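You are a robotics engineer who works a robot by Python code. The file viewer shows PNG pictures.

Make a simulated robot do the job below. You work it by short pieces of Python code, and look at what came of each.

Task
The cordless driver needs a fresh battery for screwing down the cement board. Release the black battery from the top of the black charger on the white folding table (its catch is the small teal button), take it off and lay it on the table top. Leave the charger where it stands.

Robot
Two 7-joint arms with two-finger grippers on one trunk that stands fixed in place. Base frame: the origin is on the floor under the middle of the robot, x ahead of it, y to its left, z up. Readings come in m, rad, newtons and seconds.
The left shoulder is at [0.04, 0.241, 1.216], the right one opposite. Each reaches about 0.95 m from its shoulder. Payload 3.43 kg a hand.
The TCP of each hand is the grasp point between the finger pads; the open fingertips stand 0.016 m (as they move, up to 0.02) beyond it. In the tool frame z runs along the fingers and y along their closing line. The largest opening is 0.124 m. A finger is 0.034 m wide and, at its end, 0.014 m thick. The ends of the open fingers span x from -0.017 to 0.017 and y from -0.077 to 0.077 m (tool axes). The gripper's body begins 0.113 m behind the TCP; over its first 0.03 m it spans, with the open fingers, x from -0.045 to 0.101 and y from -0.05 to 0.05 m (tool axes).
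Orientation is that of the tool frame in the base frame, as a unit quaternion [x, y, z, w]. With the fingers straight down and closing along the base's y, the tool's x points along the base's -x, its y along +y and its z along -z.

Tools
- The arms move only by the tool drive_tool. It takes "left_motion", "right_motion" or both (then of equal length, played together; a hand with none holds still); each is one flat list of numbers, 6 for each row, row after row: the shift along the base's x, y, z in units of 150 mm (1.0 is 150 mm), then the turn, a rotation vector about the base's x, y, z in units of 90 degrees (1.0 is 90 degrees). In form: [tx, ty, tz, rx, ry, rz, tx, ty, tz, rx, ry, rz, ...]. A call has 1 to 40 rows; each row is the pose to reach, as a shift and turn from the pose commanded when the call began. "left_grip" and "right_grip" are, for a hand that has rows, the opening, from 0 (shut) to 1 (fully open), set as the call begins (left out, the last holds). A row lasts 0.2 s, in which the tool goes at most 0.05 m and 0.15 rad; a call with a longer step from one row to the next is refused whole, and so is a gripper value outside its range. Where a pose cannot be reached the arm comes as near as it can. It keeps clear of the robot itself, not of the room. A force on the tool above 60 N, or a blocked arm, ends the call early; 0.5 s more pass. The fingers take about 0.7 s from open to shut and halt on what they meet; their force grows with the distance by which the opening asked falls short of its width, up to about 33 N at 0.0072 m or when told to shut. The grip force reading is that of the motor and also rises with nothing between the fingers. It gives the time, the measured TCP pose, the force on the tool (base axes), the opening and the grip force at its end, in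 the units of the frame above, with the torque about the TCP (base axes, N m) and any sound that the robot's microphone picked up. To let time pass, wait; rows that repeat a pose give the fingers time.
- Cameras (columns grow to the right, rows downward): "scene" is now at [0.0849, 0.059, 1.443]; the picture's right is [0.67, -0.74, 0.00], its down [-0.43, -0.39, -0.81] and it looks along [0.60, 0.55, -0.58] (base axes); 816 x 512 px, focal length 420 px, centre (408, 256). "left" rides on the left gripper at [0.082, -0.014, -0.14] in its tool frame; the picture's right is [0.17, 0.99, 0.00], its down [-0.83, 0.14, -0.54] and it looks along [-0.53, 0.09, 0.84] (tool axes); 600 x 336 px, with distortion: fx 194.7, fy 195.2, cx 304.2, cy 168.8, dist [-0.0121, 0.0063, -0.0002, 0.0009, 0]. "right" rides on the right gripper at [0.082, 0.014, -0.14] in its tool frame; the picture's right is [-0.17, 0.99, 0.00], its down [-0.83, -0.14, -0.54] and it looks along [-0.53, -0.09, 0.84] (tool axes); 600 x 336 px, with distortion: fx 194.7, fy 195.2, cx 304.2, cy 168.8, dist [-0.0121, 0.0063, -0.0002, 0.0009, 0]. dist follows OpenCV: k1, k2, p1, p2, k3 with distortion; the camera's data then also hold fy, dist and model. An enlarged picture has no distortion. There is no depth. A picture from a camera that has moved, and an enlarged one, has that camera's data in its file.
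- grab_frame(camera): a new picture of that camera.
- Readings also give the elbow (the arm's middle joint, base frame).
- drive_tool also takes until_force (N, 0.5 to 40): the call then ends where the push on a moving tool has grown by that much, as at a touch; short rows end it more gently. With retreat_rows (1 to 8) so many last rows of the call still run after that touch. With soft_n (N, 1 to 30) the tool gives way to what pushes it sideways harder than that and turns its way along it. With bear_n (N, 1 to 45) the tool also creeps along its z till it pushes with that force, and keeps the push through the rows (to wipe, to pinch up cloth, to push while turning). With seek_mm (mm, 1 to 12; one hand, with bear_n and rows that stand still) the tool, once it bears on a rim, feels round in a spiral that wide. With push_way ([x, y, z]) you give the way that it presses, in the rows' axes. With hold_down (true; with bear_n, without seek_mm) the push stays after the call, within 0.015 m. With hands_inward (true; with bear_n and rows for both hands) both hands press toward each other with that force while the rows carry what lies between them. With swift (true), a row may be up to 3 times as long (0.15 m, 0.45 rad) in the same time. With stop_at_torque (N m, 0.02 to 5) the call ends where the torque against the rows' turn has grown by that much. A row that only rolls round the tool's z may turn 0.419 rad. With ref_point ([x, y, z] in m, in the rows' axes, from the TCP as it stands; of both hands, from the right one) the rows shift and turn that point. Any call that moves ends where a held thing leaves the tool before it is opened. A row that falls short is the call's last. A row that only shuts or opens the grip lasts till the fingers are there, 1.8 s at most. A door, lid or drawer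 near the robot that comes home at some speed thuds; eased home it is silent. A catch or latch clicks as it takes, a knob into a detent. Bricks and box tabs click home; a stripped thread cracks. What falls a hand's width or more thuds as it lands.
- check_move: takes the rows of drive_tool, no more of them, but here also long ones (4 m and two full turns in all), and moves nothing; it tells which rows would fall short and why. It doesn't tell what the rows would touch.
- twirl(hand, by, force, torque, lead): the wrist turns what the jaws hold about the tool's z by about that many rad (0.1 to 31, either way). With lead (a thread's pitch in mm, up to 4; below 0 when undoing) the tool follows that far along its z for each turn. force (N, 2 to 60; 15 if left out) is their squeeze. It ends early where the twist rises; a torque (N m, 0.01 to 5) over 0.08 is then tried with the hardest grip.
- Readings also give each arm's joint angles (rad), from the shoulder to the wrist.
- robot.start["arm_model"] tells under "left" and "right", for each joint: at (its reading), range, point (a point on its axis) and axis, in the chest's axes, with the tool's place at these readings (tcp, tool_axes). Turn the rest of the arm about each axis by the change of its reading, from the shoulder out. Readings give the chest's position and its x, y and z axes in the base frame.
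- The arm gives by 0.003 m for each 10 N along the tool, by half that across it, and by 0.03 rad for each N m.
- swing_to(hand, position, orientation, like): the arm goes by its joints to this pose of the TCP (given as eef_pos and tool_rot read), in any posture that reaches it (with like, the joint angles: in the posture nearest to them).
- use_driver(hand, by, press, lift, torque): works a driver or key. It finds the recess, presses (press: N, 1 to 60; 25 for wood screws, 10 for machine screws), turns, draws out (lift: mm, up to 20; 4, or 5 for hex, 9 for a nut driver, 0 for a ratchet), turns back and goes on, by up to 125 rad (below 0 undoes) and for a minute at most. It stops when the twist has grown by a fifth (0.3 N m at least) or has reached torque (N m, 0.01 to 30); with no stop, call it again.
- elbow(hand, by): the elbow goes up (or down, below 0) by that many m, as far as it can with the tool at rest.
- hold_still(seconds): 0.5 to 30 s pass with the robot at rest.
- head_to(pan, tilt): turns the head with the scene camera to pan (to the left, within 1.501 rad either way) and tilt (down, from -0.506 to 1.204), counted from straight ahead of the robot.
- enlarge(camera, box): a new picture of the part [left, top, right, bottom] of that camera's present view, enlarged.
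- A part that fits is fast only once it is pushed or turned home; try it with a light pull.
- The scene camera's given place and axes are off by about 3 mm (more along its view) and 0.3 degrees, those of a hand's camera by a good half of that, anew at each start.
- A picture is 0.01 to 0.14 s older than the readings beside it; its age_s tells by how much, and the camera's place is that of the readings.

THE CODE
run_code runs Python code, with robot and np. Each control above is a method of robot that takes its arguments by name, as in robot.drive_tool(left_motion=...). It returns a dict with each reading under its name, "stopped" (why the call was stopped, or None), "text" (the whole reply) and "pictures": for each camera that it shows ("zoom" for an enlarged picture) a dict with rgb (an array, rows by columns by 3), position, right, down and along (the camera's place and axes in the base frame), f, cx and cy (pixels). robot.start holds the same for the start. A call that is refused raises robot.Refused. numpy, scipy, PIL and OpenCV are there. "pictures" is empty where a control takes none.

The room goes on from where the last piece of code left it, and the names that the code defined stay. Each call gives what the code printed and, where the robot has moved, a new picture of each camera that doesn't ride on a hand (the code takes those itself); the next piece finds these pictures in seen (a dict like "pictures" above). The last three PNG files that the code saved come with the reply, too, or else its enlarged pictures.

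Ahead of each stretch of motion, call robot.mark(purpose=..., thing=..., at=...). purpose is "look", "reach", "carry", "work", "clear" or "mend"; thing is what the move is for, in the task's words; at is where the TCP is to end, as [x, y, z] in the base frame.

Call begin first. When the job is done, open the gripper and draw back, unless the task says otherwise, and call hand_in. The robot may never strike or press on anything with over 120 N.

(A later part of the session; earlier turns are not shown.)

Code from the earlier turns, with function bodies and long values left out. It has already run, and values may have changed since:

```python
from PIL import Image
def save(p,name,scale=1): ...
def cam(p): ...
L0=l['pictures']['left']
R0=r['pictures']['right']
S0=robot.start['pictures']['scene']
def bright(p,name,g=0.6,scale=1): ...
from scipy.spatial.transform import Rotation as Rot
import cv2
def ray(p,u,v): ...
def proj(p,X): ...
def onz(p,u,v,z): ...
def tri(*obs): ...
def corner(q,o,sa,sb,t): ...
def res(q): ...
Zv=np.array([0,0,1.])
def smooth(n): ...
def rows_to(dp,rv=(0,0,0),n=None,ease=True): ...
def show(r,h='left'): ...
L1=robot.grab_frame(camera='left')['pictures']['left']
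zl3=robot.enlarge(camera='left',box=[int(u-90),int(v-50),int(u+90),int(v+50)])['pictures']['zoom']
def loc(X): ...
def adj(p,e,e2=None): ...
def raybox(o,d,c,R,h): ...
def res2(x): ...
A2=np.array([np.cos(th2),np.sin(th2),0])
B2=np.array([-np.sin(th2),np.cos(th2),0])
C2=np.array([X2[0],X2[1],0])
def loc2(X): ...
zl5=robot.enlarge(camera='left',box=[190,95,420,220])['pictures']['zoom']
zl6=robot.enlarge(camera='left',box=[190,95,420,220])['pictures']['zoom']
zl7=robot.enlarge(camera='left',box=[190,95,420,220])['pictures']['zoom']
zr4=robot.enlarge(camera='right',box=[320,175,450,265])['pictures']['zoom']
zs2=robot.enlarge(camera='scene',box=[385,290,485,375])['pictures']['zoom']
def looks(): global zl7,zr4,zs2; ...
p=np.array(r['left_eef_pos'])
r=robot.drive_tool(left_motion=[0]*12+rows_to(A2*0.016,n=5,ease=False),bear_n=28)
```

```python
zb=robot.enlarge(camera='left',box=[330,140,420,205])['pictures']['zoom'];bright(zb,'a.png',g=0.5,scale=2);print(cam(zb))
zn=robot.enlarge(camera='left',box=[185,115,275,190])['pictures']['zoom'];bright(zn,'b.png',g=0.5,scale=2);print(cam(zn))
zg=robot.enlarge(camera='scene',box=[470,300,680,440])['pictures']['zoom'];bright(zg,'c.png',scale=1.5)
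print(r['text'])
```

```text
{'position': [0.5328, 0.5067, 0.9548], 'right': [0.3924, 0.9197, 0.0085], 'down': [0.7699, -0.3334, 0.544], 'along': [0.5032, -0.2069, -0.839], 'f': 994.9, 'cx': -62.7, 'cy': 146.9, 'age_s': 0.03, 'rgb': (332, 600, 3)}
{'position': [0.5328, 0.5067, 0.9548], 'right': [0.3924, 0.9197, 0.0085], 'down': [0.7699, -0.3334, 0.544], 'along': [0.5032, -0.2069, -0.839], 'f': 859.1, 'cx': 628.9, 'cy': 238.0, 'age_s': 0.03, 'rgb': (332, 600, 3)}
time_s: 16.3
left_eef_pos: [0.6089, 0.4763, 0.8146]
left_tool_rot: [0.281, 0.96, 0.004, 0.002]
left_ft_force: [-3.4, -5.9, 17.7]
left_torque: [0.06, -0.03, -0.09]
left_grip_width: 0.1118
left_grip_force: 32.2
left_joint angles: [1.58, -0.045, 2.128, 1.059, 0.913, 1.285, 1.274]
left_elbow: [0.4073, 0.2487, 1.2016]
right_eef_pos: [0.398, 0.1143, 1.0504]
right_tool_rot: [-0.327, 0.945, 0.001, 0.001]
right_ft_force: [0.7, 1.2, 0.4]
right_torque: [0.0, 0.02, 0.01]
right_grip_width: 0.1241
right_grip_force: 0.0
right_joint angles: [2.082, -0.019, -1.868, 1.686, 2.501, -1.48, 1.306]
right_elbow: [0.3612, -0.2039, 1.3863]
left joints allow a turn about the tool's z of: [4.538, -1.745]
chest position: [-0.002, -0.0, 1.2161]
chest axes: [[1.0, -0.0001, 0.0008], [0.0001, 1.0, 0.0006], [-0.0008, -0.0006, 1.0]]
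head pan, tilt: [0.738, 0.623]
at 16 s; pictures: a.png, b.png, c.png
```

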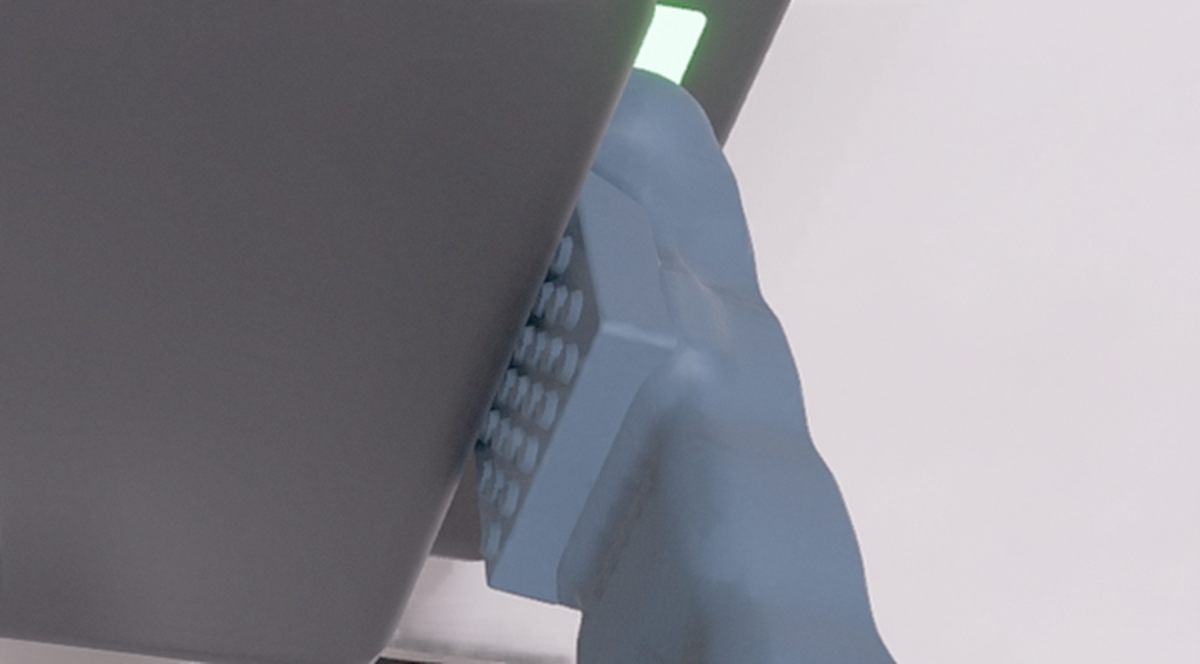

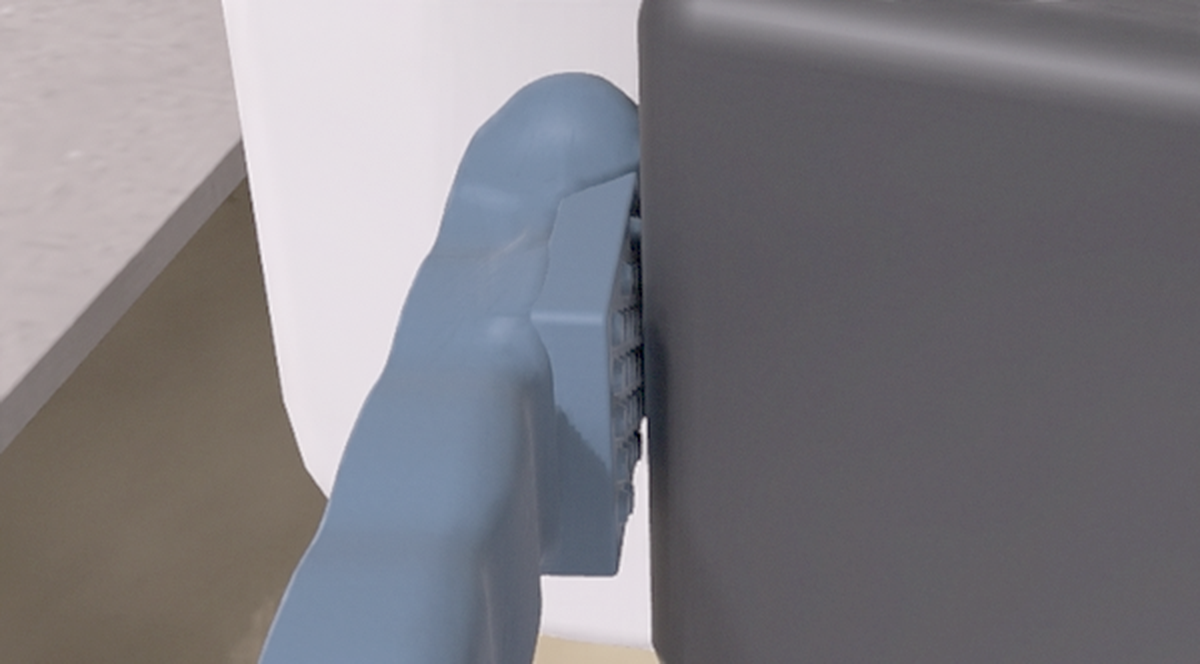

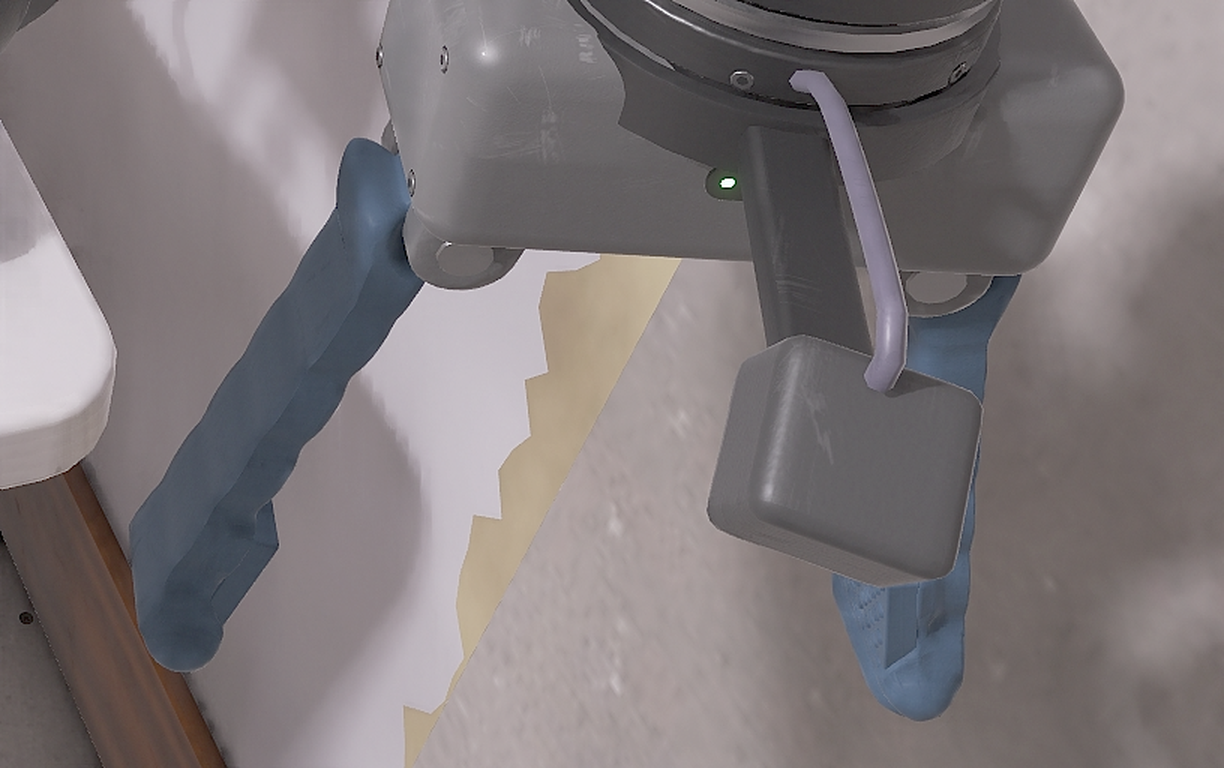

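```python
def tocam_tool(p,rr):
    R=Rot.from_quat(rr['left_tool_rot']).as_matrix();t=np.array(rr['left_eef_pos'])
    q=dict(p);q.update(position=R.T@(np.array(p['position'])-t),right=R.T@p['right'],down=R.T@p['down'],along=R.T@p['along']);return q
def mirror(p):
    M=np.diag([1,-1,1.]);q=dict(p);q.update(position=M@p['position'],right=M@p['right'],down=M@p['down'],along=M@p['along']);return q
tb=tocam_tool(zb,r);tn=tocam_tool(zn,r);print(tb['position'])
def like(p): q=dict(p);q.update({k:tb[k] for k in ['position','right','down','along']});return q
for n,a,b in [('pad up room',(600,325),(608,318)),('pad up wall',(490,587),(617,575))]:
    print(n,tri((tb,a[0]/2,a[1]/2),(mirror(tn),b[0]/2,b[1]/2)))
t5=like(zl5)
for n,a,b in [('open pad up room',(1003,420),(172,296)),('open pad up wall',(943,546),(183,447)),('open pad low room',(988,333),(186,210)),('open tip',(1028,320),(150,190))]:
    print(n,tri((t5,a[0]/2,a[1]/2),(mirror(t5),b[0]/2,b[1]/2)))
for z in [-0.014,-0.010,-0.006,-0.002,0.002]:
    print(z,np.round(onz(tb,520/2,335/2,z),4),np.round(onz(tn,645/2,400/2,z),4), np.round(onz(t5,953/2,410/2,z),4),np.round(onz(t5,933/2,410/2,z),4))
for n,a,b in [('stripe bot',(790,150),(825,118)),('stripe top',(797,168),(838,146)),('stripe near bot',(495,104),(505,66)),('stripe near top',(490,121),(498,90)),('btn room',(938,330),(989,325)),('btn wall',(886,506),(917,496))]:
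    X,e=tri((zl3,a[0]/2,a[1]/2),(zl5,b[0]/2,b[1]/2));print(n,loc2(X),e)
```

```text
[ 0.08025781 -0.01419782 -0.14045824]
pad up room (array([ 0.00117051,  0.05917947, -0.00517199]), [array([ 0.1, -0.2]), array([0. , 0.1])])
pad up wall (array([-0.02621762,  0.05888218, -0.00653093]), [array([ 0. , -0.1]), array([0., 0.])])
open pad up room (array([ 0.00156427,  0.06448742, -0.00776445]), [array([ 0.2, -1. ]), array([-0.1,  1.1])])
open pad up wall (array([-0.0252612 ,  0.06404246, -0.00837313]), [array([0. , 0.1]), array([ 0.1, -0.2])])
open pad low room (array([0.00082324, 0.0729381 , 0.02355362]), [array([ 0.1, -0.3]), array([-0. ,  0.3])])
open tip (array([0.00567454, 0.07739398, 0.02016313]), [array([-0.2,  1. ]), array([ 0.2, -1.2])])
-0.014 [ 0.0044  0.0487 -0.014 ] [-0.0011 -0.0534 -0.014 ] [ 0.0054  0.0528 -0.014 ] [ 0.0049  0.0498 -0.014 ]
-0.01 [ 0.002   0.0507 -0.01  ] [-0.0037 -0.0547 -0.01  ] [ 0.003   0.0549 -0.01  ] [ 0.0025  0.0518 -0.01  ]
-0.006 [-0.0004  0.0527 -0.006 ] [-0.0063 -0.0559 -0.006 ] [ 0.0006  0.057  -0.006 ] [ 0.0001  0.0538 -0.006 ]
-0.002 [-0.0028  0.0547 -0.002 ] [-0.0088 -0.0571 -0.002 ] [-0.0017  0.0591 -0.002 ] [-0.0023  0.0559 -0.002 ]
0.002 [-0.0052  0.0566  0.002 ] [-0.0114 -0.0584  0.002 ] [-0.0041  0.0612  0.002 ] [-0.0047  0.0579  0.002 ]
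stripe bot [0.0181 0.0375 0.7965] [array([-0.7,  0.9]), array([ 0.9, -0.9])]
stripe top [0.0172 0.0379 0.8109] [array([-1.1,  1.2]), array([ 1.3, -1.2])]
stripe near bot [-0.0323  0.0408  0.8094] [array([-0.7, -0.1]), array([0.8, 0.1])]
stripe near top [-0.0323  0.0405  0.8202] [array([-0.8, -0.1]), array([1. , 0.2])]
btn room [0.0439 0.0185 0.8226] [array([-1.1,  1.1]), array([ 1.3, -1.1])]
btn wall [ 0.044  -0.0144  0.8228] [array([-1.1,  0.7]), array([ 1.3, -0.6])]
at 16 s; pictures: none, as the robot has not moved
```

```python
def shift(a,b,box):
    x0,y0,x1,y1=box
    ga=cv2.cvtColor(a['rgb'],cv2.COLOR_RGB2GRAY).astype(np.float32)[y0:y1,x0:x1];gb=cv2.cvtColor(b['rgb'],cv2.COLOR_RGB2GRAY).astype(np.float32)[y0:y1,x0:x1]
    w=np.eye(2,3,dtype=np.float32)
    try: cc,w=cv2.findTransformECC(ga,gb,w,cv2.MOTION_TRANSLATION,(3,100,1e-6),None,3)
    except Exception as e: return None
    return np.round(w[:,2],2).tolist(),round(cc,3)
def rel():
    z=robot.enlarge(camera='left',box=[190,95,420,220])['pictures']['zoom']
    for n,b in dict(stripeL=(240,24,275,54),stripeR=(395,52,425,80),led=(498,116,516,134),corner=(545,5,580,45),nearfinger=(60,70,112,110),farfinger=(500,180,545,230)).items(): print(n,shift(zl6,z,b))
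    return z
zplus=rel()
AM=robot.start['arm_model']
def fk(h,q):
    m=AM[h];R=np.eye(3);t=np.zeros(3);P=[]
    for i in range(7):
        ax=np.array(m['axis'][i]);ax=ax/np.linalg.norm(ax);pt=np.array(m['point'][i])
        P.append(R@pt+t+[0,0,1.2158])
        Ri=Rot.from_rotvec(ax*(q[i]-m['at'][i])).as_matrix()
        t=t+R@(pt-Ri@pt);R=R@Ri
    return R@np.array(m['tcp'])+t+[0,0,1.2158],R@np.array(m['tool_axes']).T,P
print(fk('left',r['left_joint angles'])[:2])
from scipy.optimize import minimize
rng=np.random.default_rng(0);rg=np.array(AM['right']['range'])
for bb,zz in [(0,0.77),(-0.045,0.79),(0.045,0.79),(0,0.79)]:
    best=None
    for k in range(12):
        q0=rng.uniform(rg[:,0],rg[:,1])
        def tip(q): p,R,_=fk('right',q);return p+R[:,2]*0.016-C2
        s=minimize(lambda q:-tip(q)@A2,q0,bounds=rg,constraints=[{'type':'eq','fun':lambda q:[tip(q)@B2-bb,tip(q)[2]-zz]}],method='SLSQP')
        if s.success and(best is None or s.fun<best.fun):best=s
    p_,R_,P=fk('right',best.x)
    print(bb,zz,'max a',-best.fun,np.round(best.x,2),'z',np.round(R_[:,2],2),'elbow',np.round(P[3],3))
```

```text
stripeL ([-0.20000000298023224, -0.25999999046325684], 0.996)
stripeR ([-0.07000000029802322, -0.2199999988079071], 0.997)
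led ([-0.10999999940395355, -0.6000000238418579], 0.997)
corner ([-0.14000000059604645, -0.6299999952316284], 1.0)
nearfinger ([0.10999999940395355, 0.029999999329447746], 0.999)
farfinger ([-0.14000000059604645, -0.05000000074505806], 0.999)
(array([0.61077632, 0.47621687, 0.81424317]), array([[-0.8420053 ,  0.53942322,  0.00704774],
       [ 0.53944908,  0.84201495,  0.00235069],
       [-0.00466629,  0.00578119, -0.9999724 ]]))
0 0.77 max a -0.0847531703263296 [ 0.86 -0.4  -1.59  0.61  2.86  0.11 -2.4 ] z [ 0.47  0.8  -0.38] elbow [ 0.286 -0.069  1.004]
-0.045 0.79 max a -0.07553577306283528 [ 0.92 -0.4  -1.57  0.57  0.03 -0.11 -1.55] z [ 0.51  0.77 -0.39] elbow [ 0.299 -0.069  1.02 ]
0.045 0.79 max a -0.08051024193752518 [ 0.85 -0.4  -1.55  0.69 -2.86  0.1   2.97] z [ 0.39  0.85 -0.36] elbow [ 0.285 -0.069  1.002]
0 0.79 max a -0.07648290304176872 [ 0.89 -0.4  -1.55  0.63 -2.86  0.1   1.59] z [ 0.44  0.81 -0.38] elbow [ 0.293 -0.069  1.012]
at 16 s; pictures: 055_zoom.png
```

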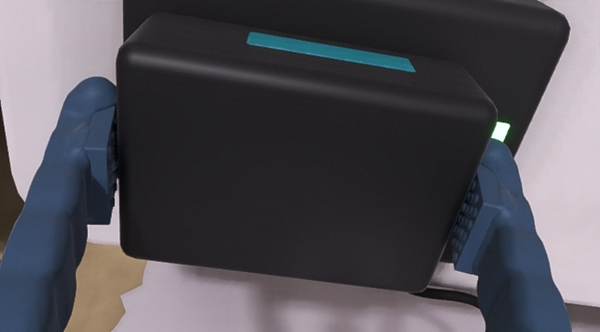

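```python
p=np.array(r['left_eef_pos'])
robot.mark(purpose='work',thing='black battery (press down and slide it toward the button end)',at=(p+A2*0.010).tolist())
r=robot.drive_tool(left_motion=[0]*18+rows_to(A2*0.010,n=5,ease=False),bear_n=44,hold_down=True)
show(r);print(loc2(r['left_eef_pos']),np.array(r['left_ft_force'])@A2)
zplus2=rel()
looks()
```

```text
stopped None t 18.5
  eef_pos [0.6163, 0.4834, 0.815]
  tool_rot [0.28, 0.96, 0.004, 0.007]
  ft_force [-3.3, -5.4, 32.2]
  torque [-0.35, -0.26, 0.02]
  grip_width 0.1118
  grip_force 33.1
  joint angles [1.562, -0.017, 2.115, 1.004, 0.909, 1.3, 1.292]
  elbow [0.4052, 0.2651, 1.1972]
  > left joints allow a turn about the tool's z of: [4.538, -1.745]
[ 0.0119 -0.0044  0.815 ] -6.326991694059993
stripeL ([-0.23000000417232513, -0.10999999940395355], 0.995)
stripeR ([0.23999999463558197, -0.2800000011920929], 0.992)
led ([-0.05000000074505806, -1.350000023841858], 0.998)
corner ([0.17000000178813934, -1.590000033378601], 0.996)
nearfinger ([-0.11999999731779099, -0.009999999776482582], 0.998)
farfinger ([0.009999999776482582, -0.05999999865889549], 0.999)
at 18 s; pictures: scene, zl.png, zr.png, zs.png
```

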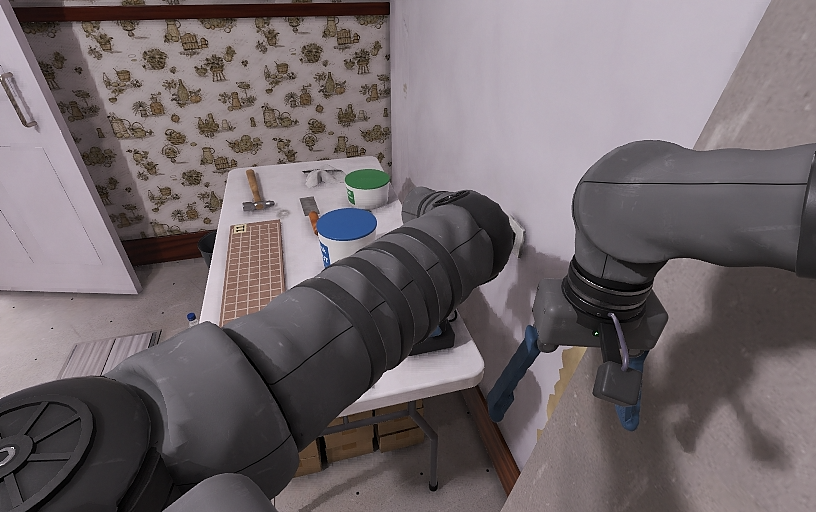

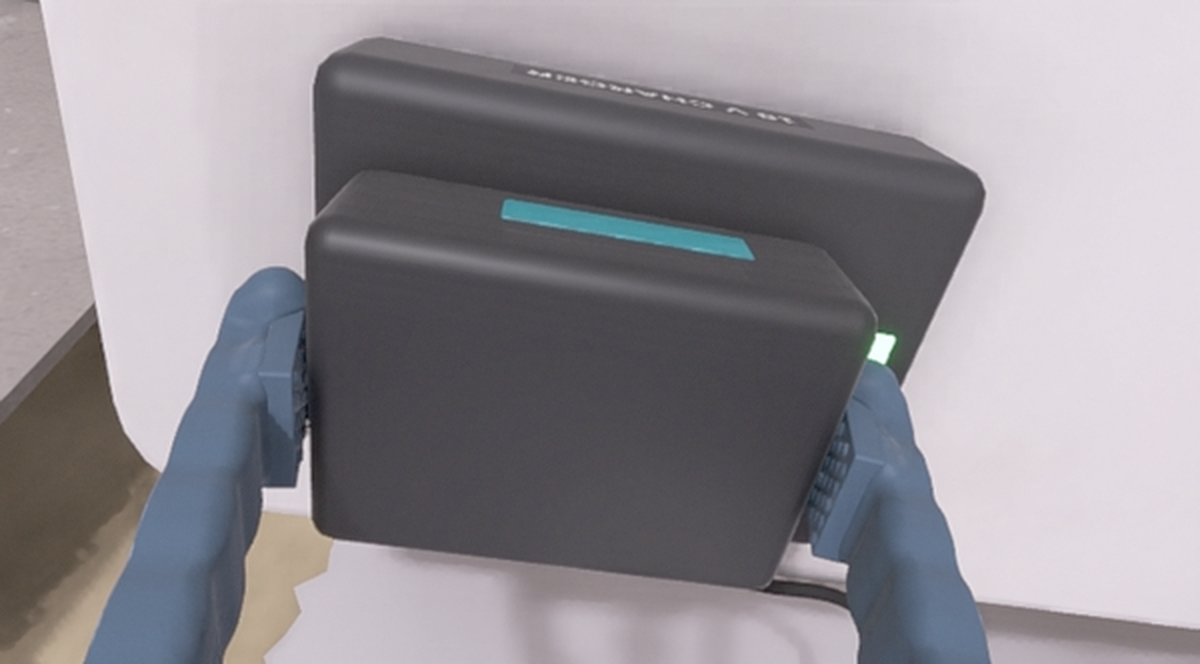

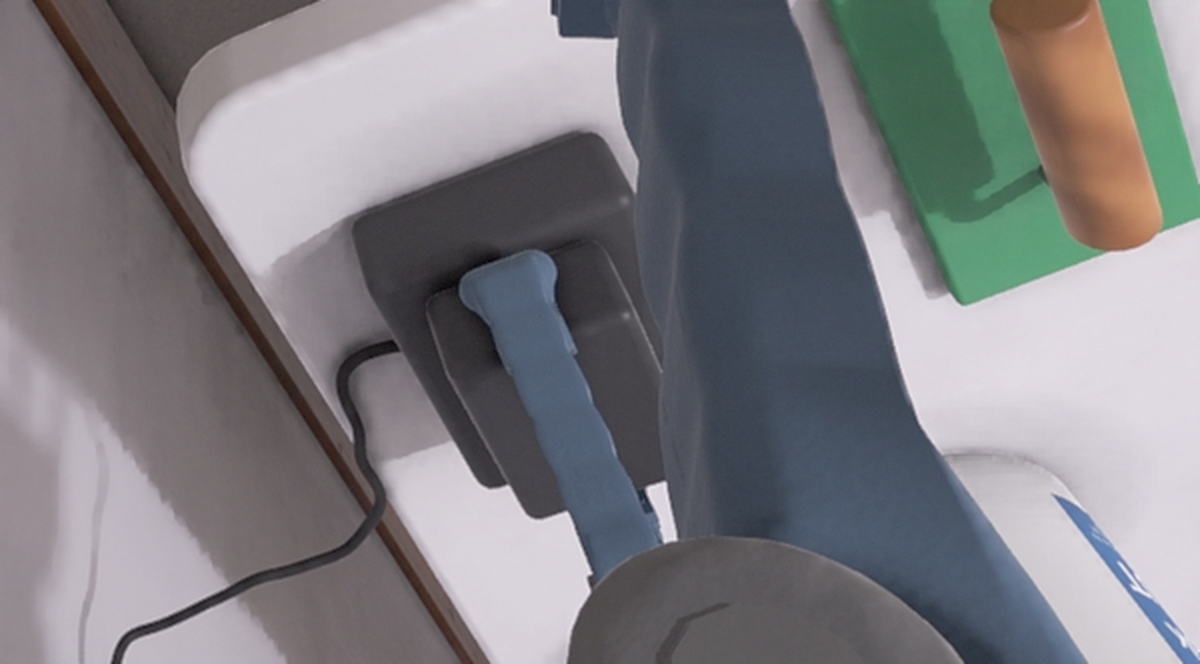

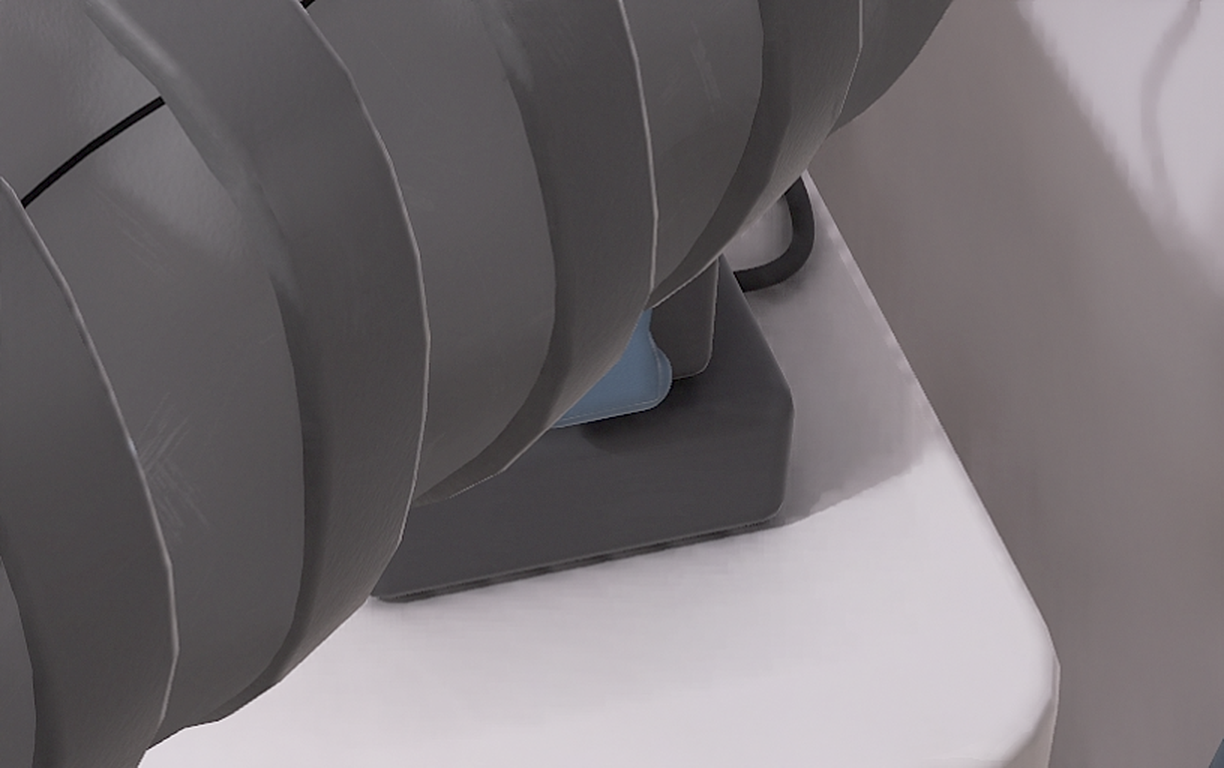

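```python
p=np.array(r['left_eef_pos'])
home=np.array([0.6014,0.4648,0.8147])
d=home-p;d[2]=0;d+=-A2*0.003
robot.mark(purpose='work',thing='black battery (press down and slide it away from the button end)',at=(p+d).tolist())
r=robot.drive_tool(left_motion=[0]*6+rows_to(d,n=8,ease=False),bear_n=44,hold_down=True)
show(r);print(loc2(r['left_eef_pos']),np.array(r['left_ft_force'])@A2)
zminus=rel()
looks()
```

```text
stopped None t 20.8
  eef_pos [0.6026, 0.4701, 0.8145]
  tool_rot [0.281, 0.96, 0.007, 0.006]
  ft_force [3.8, 7.4, 35.5]
  torque [0.08, -0.48, 0.1]
  grip_width 0.1122
  grip_force 32.1
  joint angles [1.59, -0.08, 2.129, 1.127, 0.949, 1.255, 1.246]
  elbow [0.4082, 0.2392, 1.2054]
  > left joints allow a turn about the tool's z of: [4.538, 0.0]
[-0.0067 -0.      0.8145] 8.280324606420157
stripeL ([-0.5799999833106995, 0.6499999761581421], 0.996)
stripeR ([0.14000000059604645, 0.05999999865889549], 0.997)
led ([-0.3799999952316284, -1.2200000286102295], 0.978)
corner ([-0.699999988079071, -1.5700000524520874], 1.0)
nearfinger ([-0.3100000023841858, -0.009999999776482582], 0.989)
farfinger ([0.20000000298023224, -0.07999999821186066], 0.994)
at 21 s; pictures: scene, zl.png, zr.png, zs.png
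```

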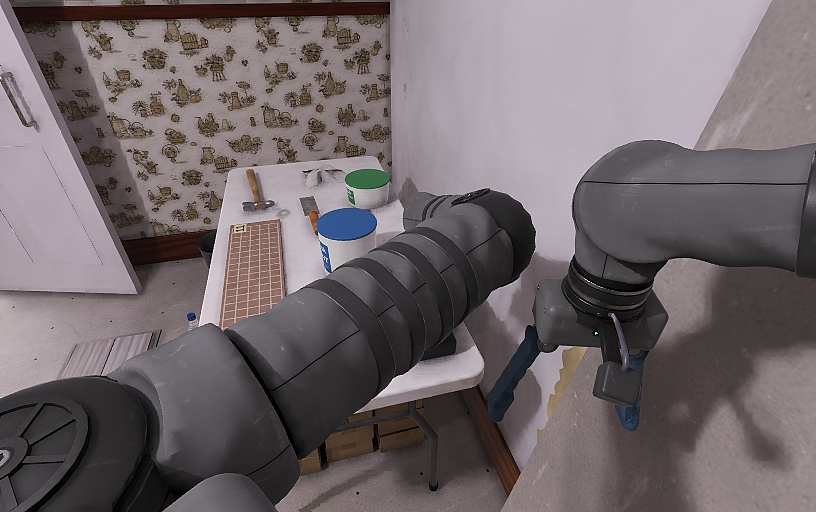

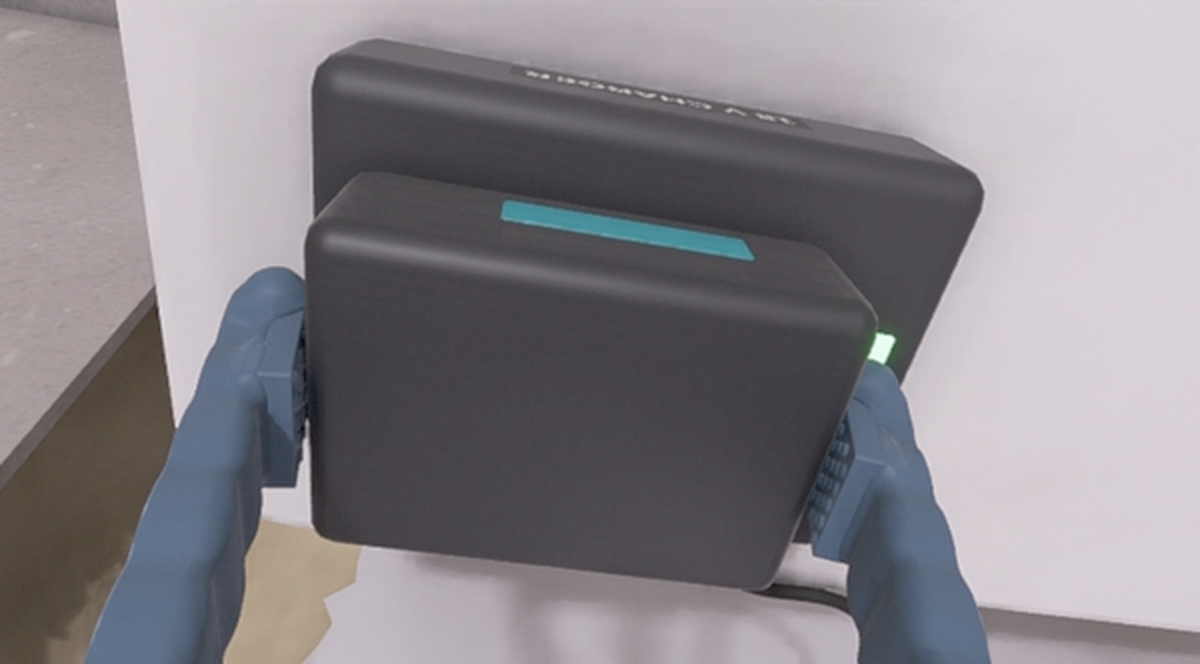

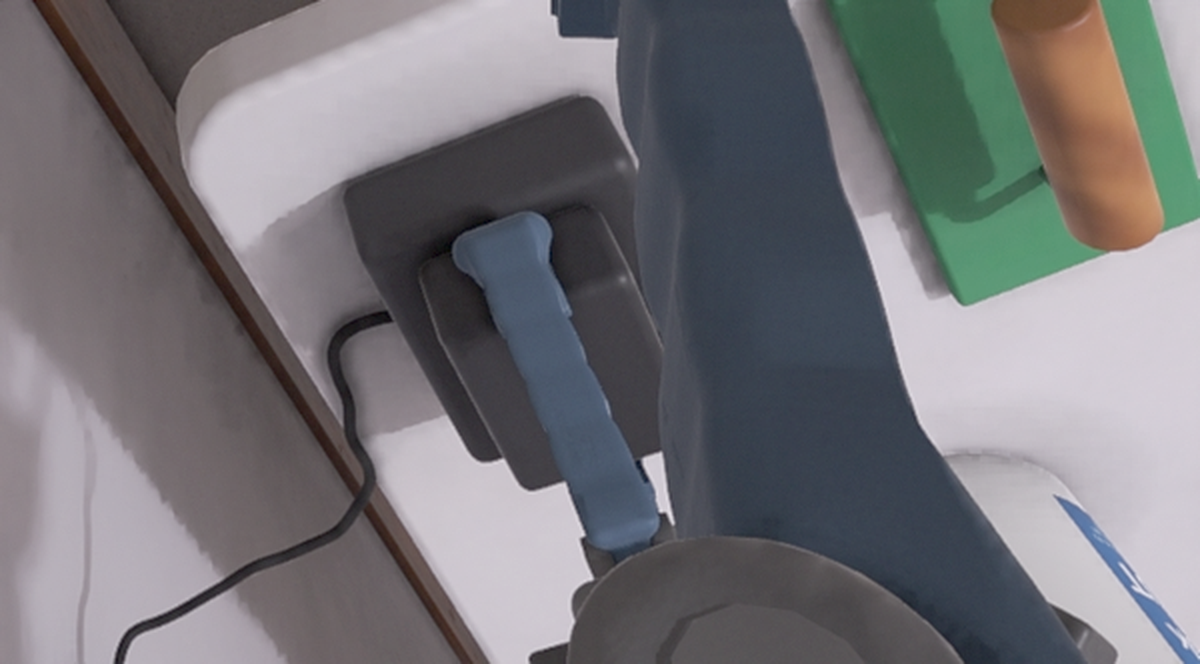

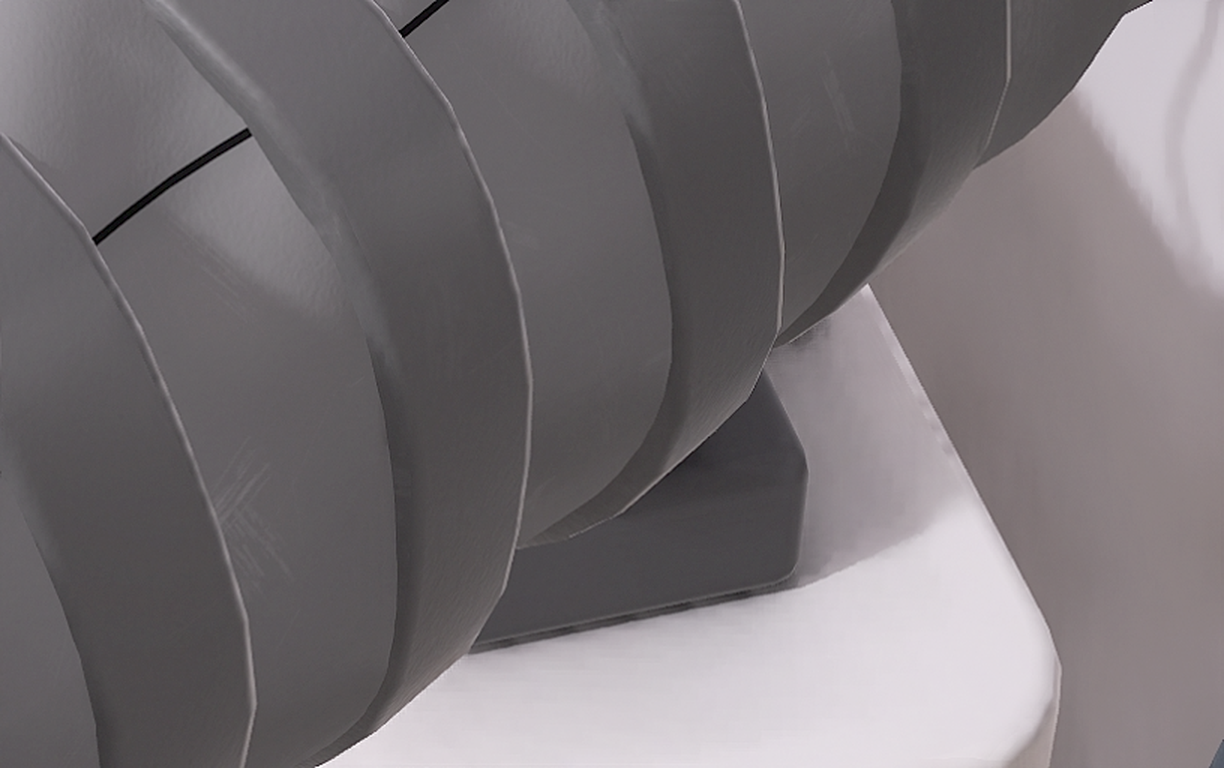

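```python
pR=np.array(r['right_eef_pos']);RR=Rot.from_quat(r['right_tool_rot'])
def Rright(tilt,yaw=0):
    t=np.radians(tilt);Ry=Rot.from_rotvec([0,0,np.radians(yaw)]).as_matrix();a=Ry@A2;y=Ry@B2
    z=a*np.cos(t)-Zv*np.sin(t);x=np.cross(y,z);return Rot.from_matrix(np.c_[x,y,z])
def W(a,b,z): return C2+A2*a+B2*b+[0,0,z]
for tilt in [18,25]:
  for a in [-0.15,-0.135,-0.125,-0.115,-0.105]:
    print(tilt,a,robot.check_move(right_motion=rows_to(W(a,0,0.775)-pR,(Rright(tilt)*RR.inv()).as_rotvec(),n=8,ease=False))['text'])
R1=robot.grab_frame(camera='right')['pictures']['right']
# cement board: its edge, seen in scene and right pictures
def plane(p,a,b):
    o,d1=ray(p,*a);_,d2=ray(p,*b);n=np.cross(d1,d2);n/=np.linalg.norm(n);return n,n@o
n1,c1=plane(S0,(770,0),(503,510));n2,c2=plane(L0,(0,388/2),(408/2,165/2))
for z in [0,0.4,0.8,1.0,1.2,1.4]:
    X=np.linalg.solve(np.array([n1,n2,Zv]),[c1,c2,z]);print('board edge',loc2(X),proj(R0,X)*2)
print('table edge',[loc2(onz(L1,u/2,v/2,0.739)).tolist() for u,v in [(428,0),(440,200),(520,337),(900,387)]])
```

```text
18 -0.15 right hand would fall short: row 1, 2, 3, 4, 5, 6, 7, 8 (row 1: the arm would meet the other arm; short by 0.042 m and 0.14 rad; another posture of the arm reaches the last pose)
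18 -0.135 right hand would fall short: row 1, 2, 3, 4, 5, 6, 7, 8 (row 1: the arm would meet the other arm; short by 0.045 m and 0.157 rad; another posture of the arm reaches the last pose)
18 -0.125 right hand would fall short: row 1, 2, 3, 4, 5, 6, 7, 8 (row 1: the arm would meet the other arm; short by 0.046 m and 0.157 rad; another posture of the arm reaches the last pose)
18 -0.115 right hand would fall short: row 1, 2, 3, 4, 5, 6, 7, 8 (row 1: the arm would meet the other arm; short by 0.047 m and 0.157 rad; no clear posture reaches the last pose from here)
18 -0.105 right hand would fall short: row 1, 2, 3, 4, 5, 6, 7, 8 (row 1: the arm would meet the other arm; short by 0.048 m and 0.157 rad; no clear posture reaches the last pose from here)
25 -0.15 right hand would fall short: row 1, 2, 3, 4, 5, 6, 7, 8 (row 1: the arm would meet the other arm; short by 0.043 m and 0.14 rad; another posture of the arm reaches the last pose)
25 -0.135 right hand would fall short: row 1, 2, 3, 4, 5, 6, 7, 8 (row 1: the arm would meet the other arm; short by 0.044 m and 0.14 rad; another posture of the arm reaches the last pose)
25 -0.125 right hand would fall short: row 1, 2, 3, 4, 5, 6, 7, 8 (row 1: the arm would meet the other arm; short by 0.046 m and 0.14 rad; another posture of the arm reaches the last pose)
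25 -0.115 right hand would fall short: row 1, 2, 3, 4, 5, 6, 7, 8 (row 1: the arm would meet the other arm; short by 0.047 m and 0.14 rad; no clear posture reaches the last pose from here)
25 -0.105 right hand would fall short: row 1, 2, 3, 4, 5, 6, 7, 8 (row 1: the arm would meet the other arm; short by 0.049 m and 0.14 rad; no clear posture reaches the last pose from here)
board edge [-0.2516 -0.0669  0.    ] [622.20113467 189.42329355]
board edge [-0.2516 -0.1228  0.4   ] [604.20079477 244.82663933]
board edge [-0.2516 -0.1787  0.8   ] [562.58849922 373.27109008]
board edge [-0.2516 -0.2067  1.    ] [511.70087978 531.03324083]
board edge [-0.2517 -0.2346  1.2   ] [ 356.73033456 1009.45217595]
board edge [-0.2517 -0.2626  1.4   ] [-4.89514467e+08  1.50406240e+09]
table edge [[-0.1292, 0.1125, 0.739], [-0.1319, 0.0018, 0.739], [-0.0725, -0.1069, 0.739], [0.2886, -0.1123, 0.739]]
at 21 s; pictures: scene
```

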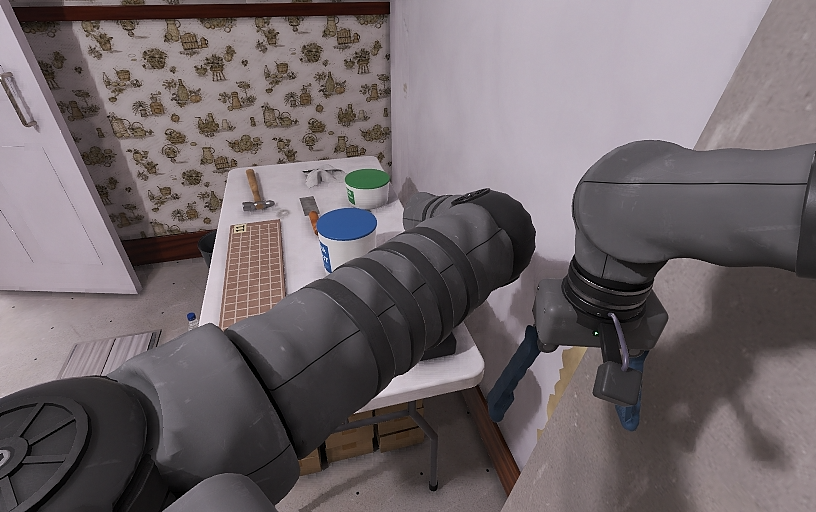

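```python
import glob,os
fs=sorted(glob.glob('*zoom*.png'));print([(f,Image.open(f).size) for f in fs])
```

```text
[]
at 21 s; pictures: none, as the robot has not moved
```

```python
p=np.array(r['left_eef_pos'])
robot.mark(purpose='work',thing='black battery (slide it with little load)',at=(p+A2*0.006).tolist())
r=robot.drive_tool(left_motion=[0]*18+rows_to(A2*0.007,n=5,ease=False),bear_n=7)
show(r);print(loc2(r['left_eef_pos']),np.array(r['left_ft_force'])@A2)
zn1=rel()
looks()
```

```text
stopped None t 22.7
  eef_pos [0.6, 0.4691, 0.8143]
  tool_rot [0.28, 0.96, 0.005, 0.002]
  ft_force [-1.6, -1.6, 0.0]
  torque [0.08, -0.17, -0.04]
  grip_width 0.1122
  grip_force 32.8
  joint angles [1.602, -0.079, 2.145, 1.136, 0.932, 1.25, 1.25]
  elbow [0.4095, 0.2392, 1.2105]
  > left joints allow a turn about the tool's z of: [4.538, -0.349]
  > heard: pop
[-0.0089  0.0016  0.8143] -2.210661918003546
stripeL ([-0.8700000047683716, 0.6800000071525574], 0.997)
stripeR ([-0.2199999988079071, 0.09000000357627869], 0.993)
led None
corner ([-1.25, -0.8299999833106995], 0.999)
nearfinger ([-0.28999999165534973, 0.009999999776482582], 0.987)
farfinger ([0.20999999344348907, -0.029999999329447746], 0.995)
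at 23 s; pictures: scene, zl.png, zr.png, zs.png
```

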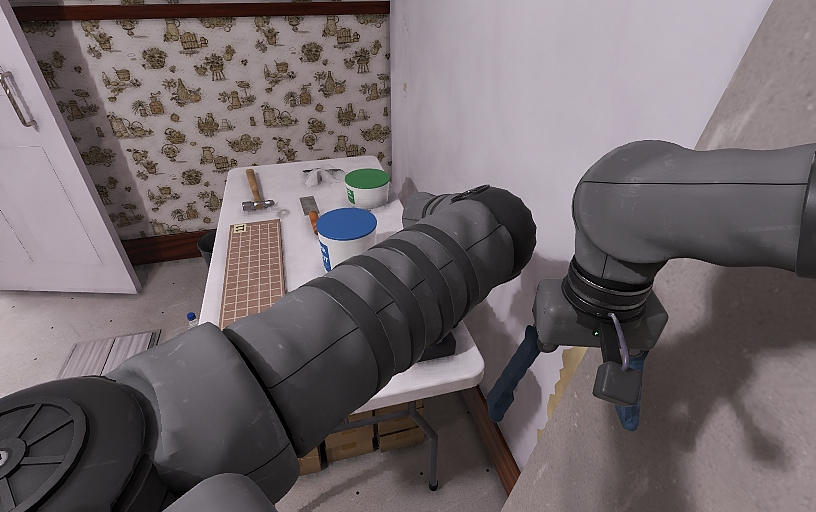

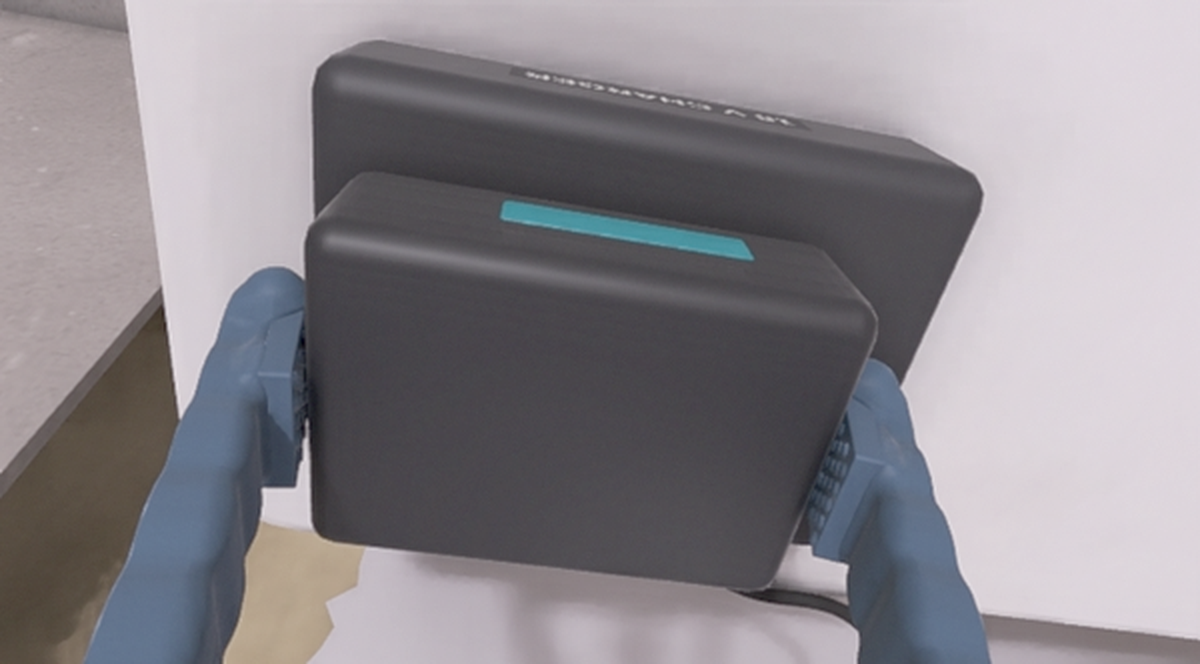

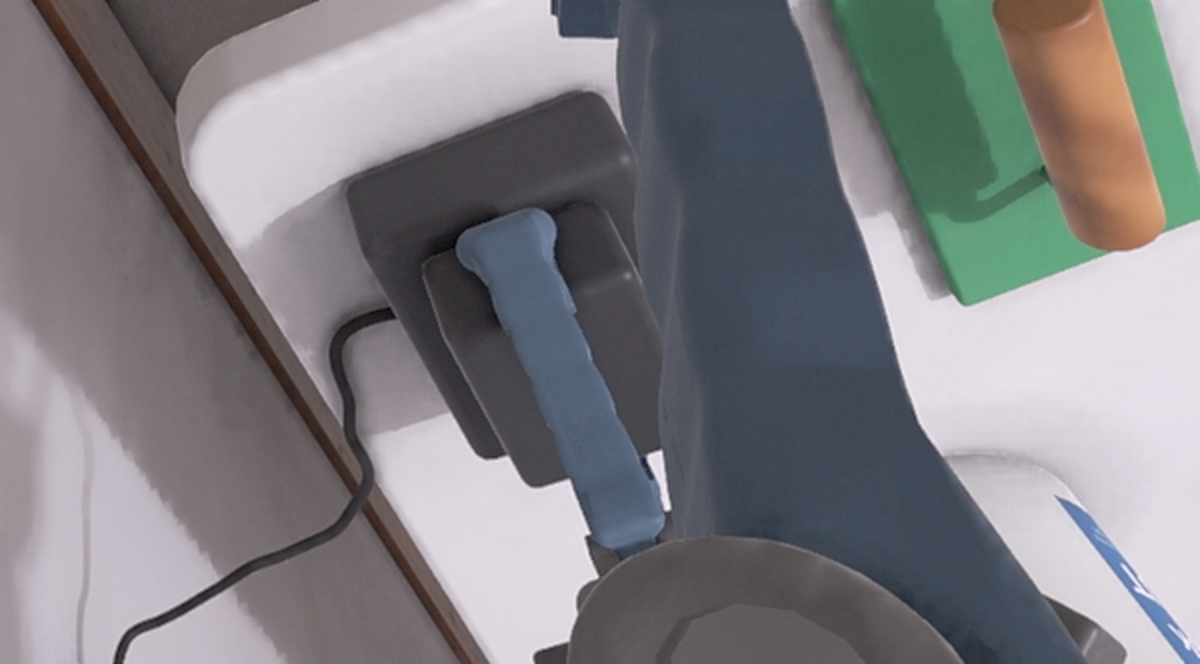

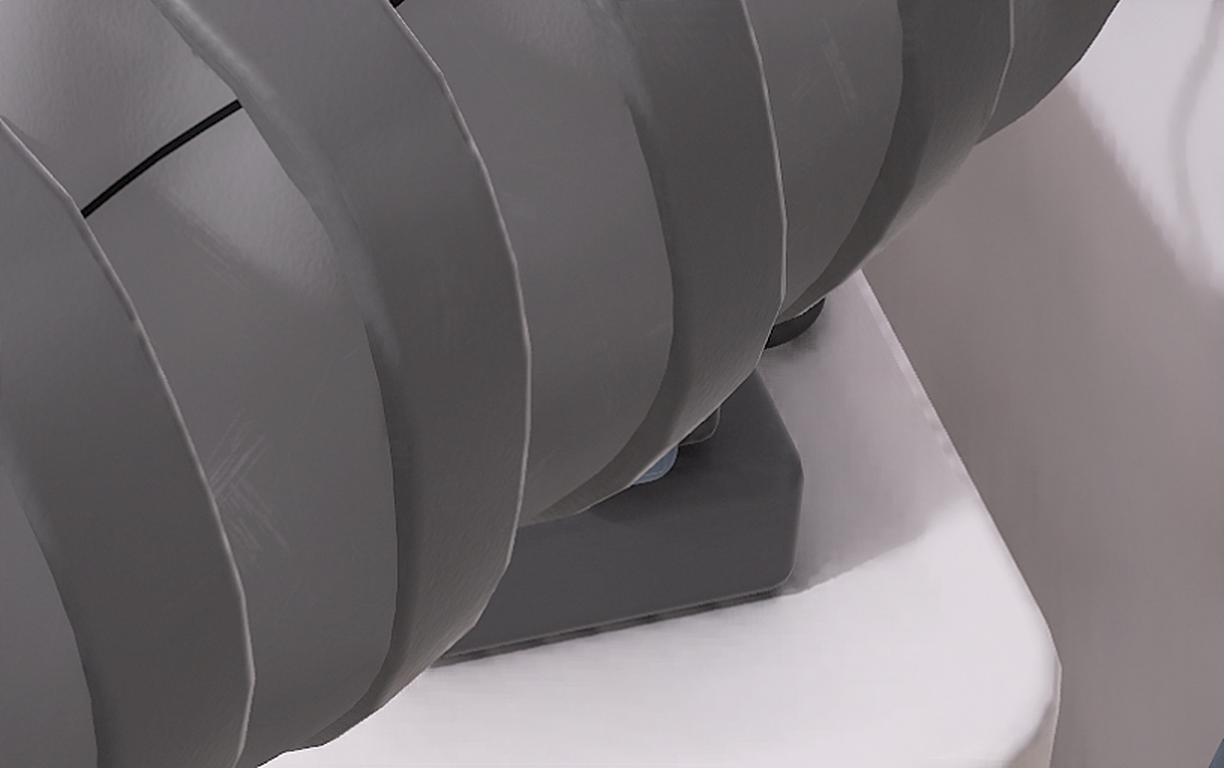

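```python
p=np.array(r['left_eef_pos'])
robot.mark(purpose='work',thing='black battery (take it off the charger)',at=(p+[0,0,0.008]).tolist())
r=robot.drive_tool(left_motion=rows_to([0,0,0.008],n=8,ease=False),until_force=7.5)
show(r);print(loc2(r['left_eef_pos']),np.array(r['left_ft_force'])@A2)
zn2=rel()
looks()
```

```text
stopped None t 24.5
  eef_pos [0.6013, 0.4702, 0.8193]
  tool_rot [0.28, 0.96, 0.002, 0.001]
  ft_force [0.0, 0.3, -3.8]
  torque [-0.02, -0.01, -0.02]
  grip_width 0.1122
  grip_force 33.1
  joint angles [1.611, -0.075, 2.142, 1.134, 0.916, 1.269, 1.246]
  elbow [0.4049, 0.2381, 1.2151]
  > left joints allow a turn about the tool's z of: [4.538, -0.175]
[-0.0073  0.0011  0.8193] 0.25250021259681127
stripeL ([-0.8500000238418579, 0.550000011920929], 0.995)
stripeR ([-0.30000001192092896, -0.11999999731779099], 0.985)
led None
corner ([-10.5, -4.28000020980835], 0.991)
nearfinger ([-0.30000001192092896, 0.019999999552965164], 0.987)
farfinger ([0.20000000298023224, -0.05000000074505806], 0.995)
at 25 s; pictures: scene, zl.png, zr.png, zs.png
```

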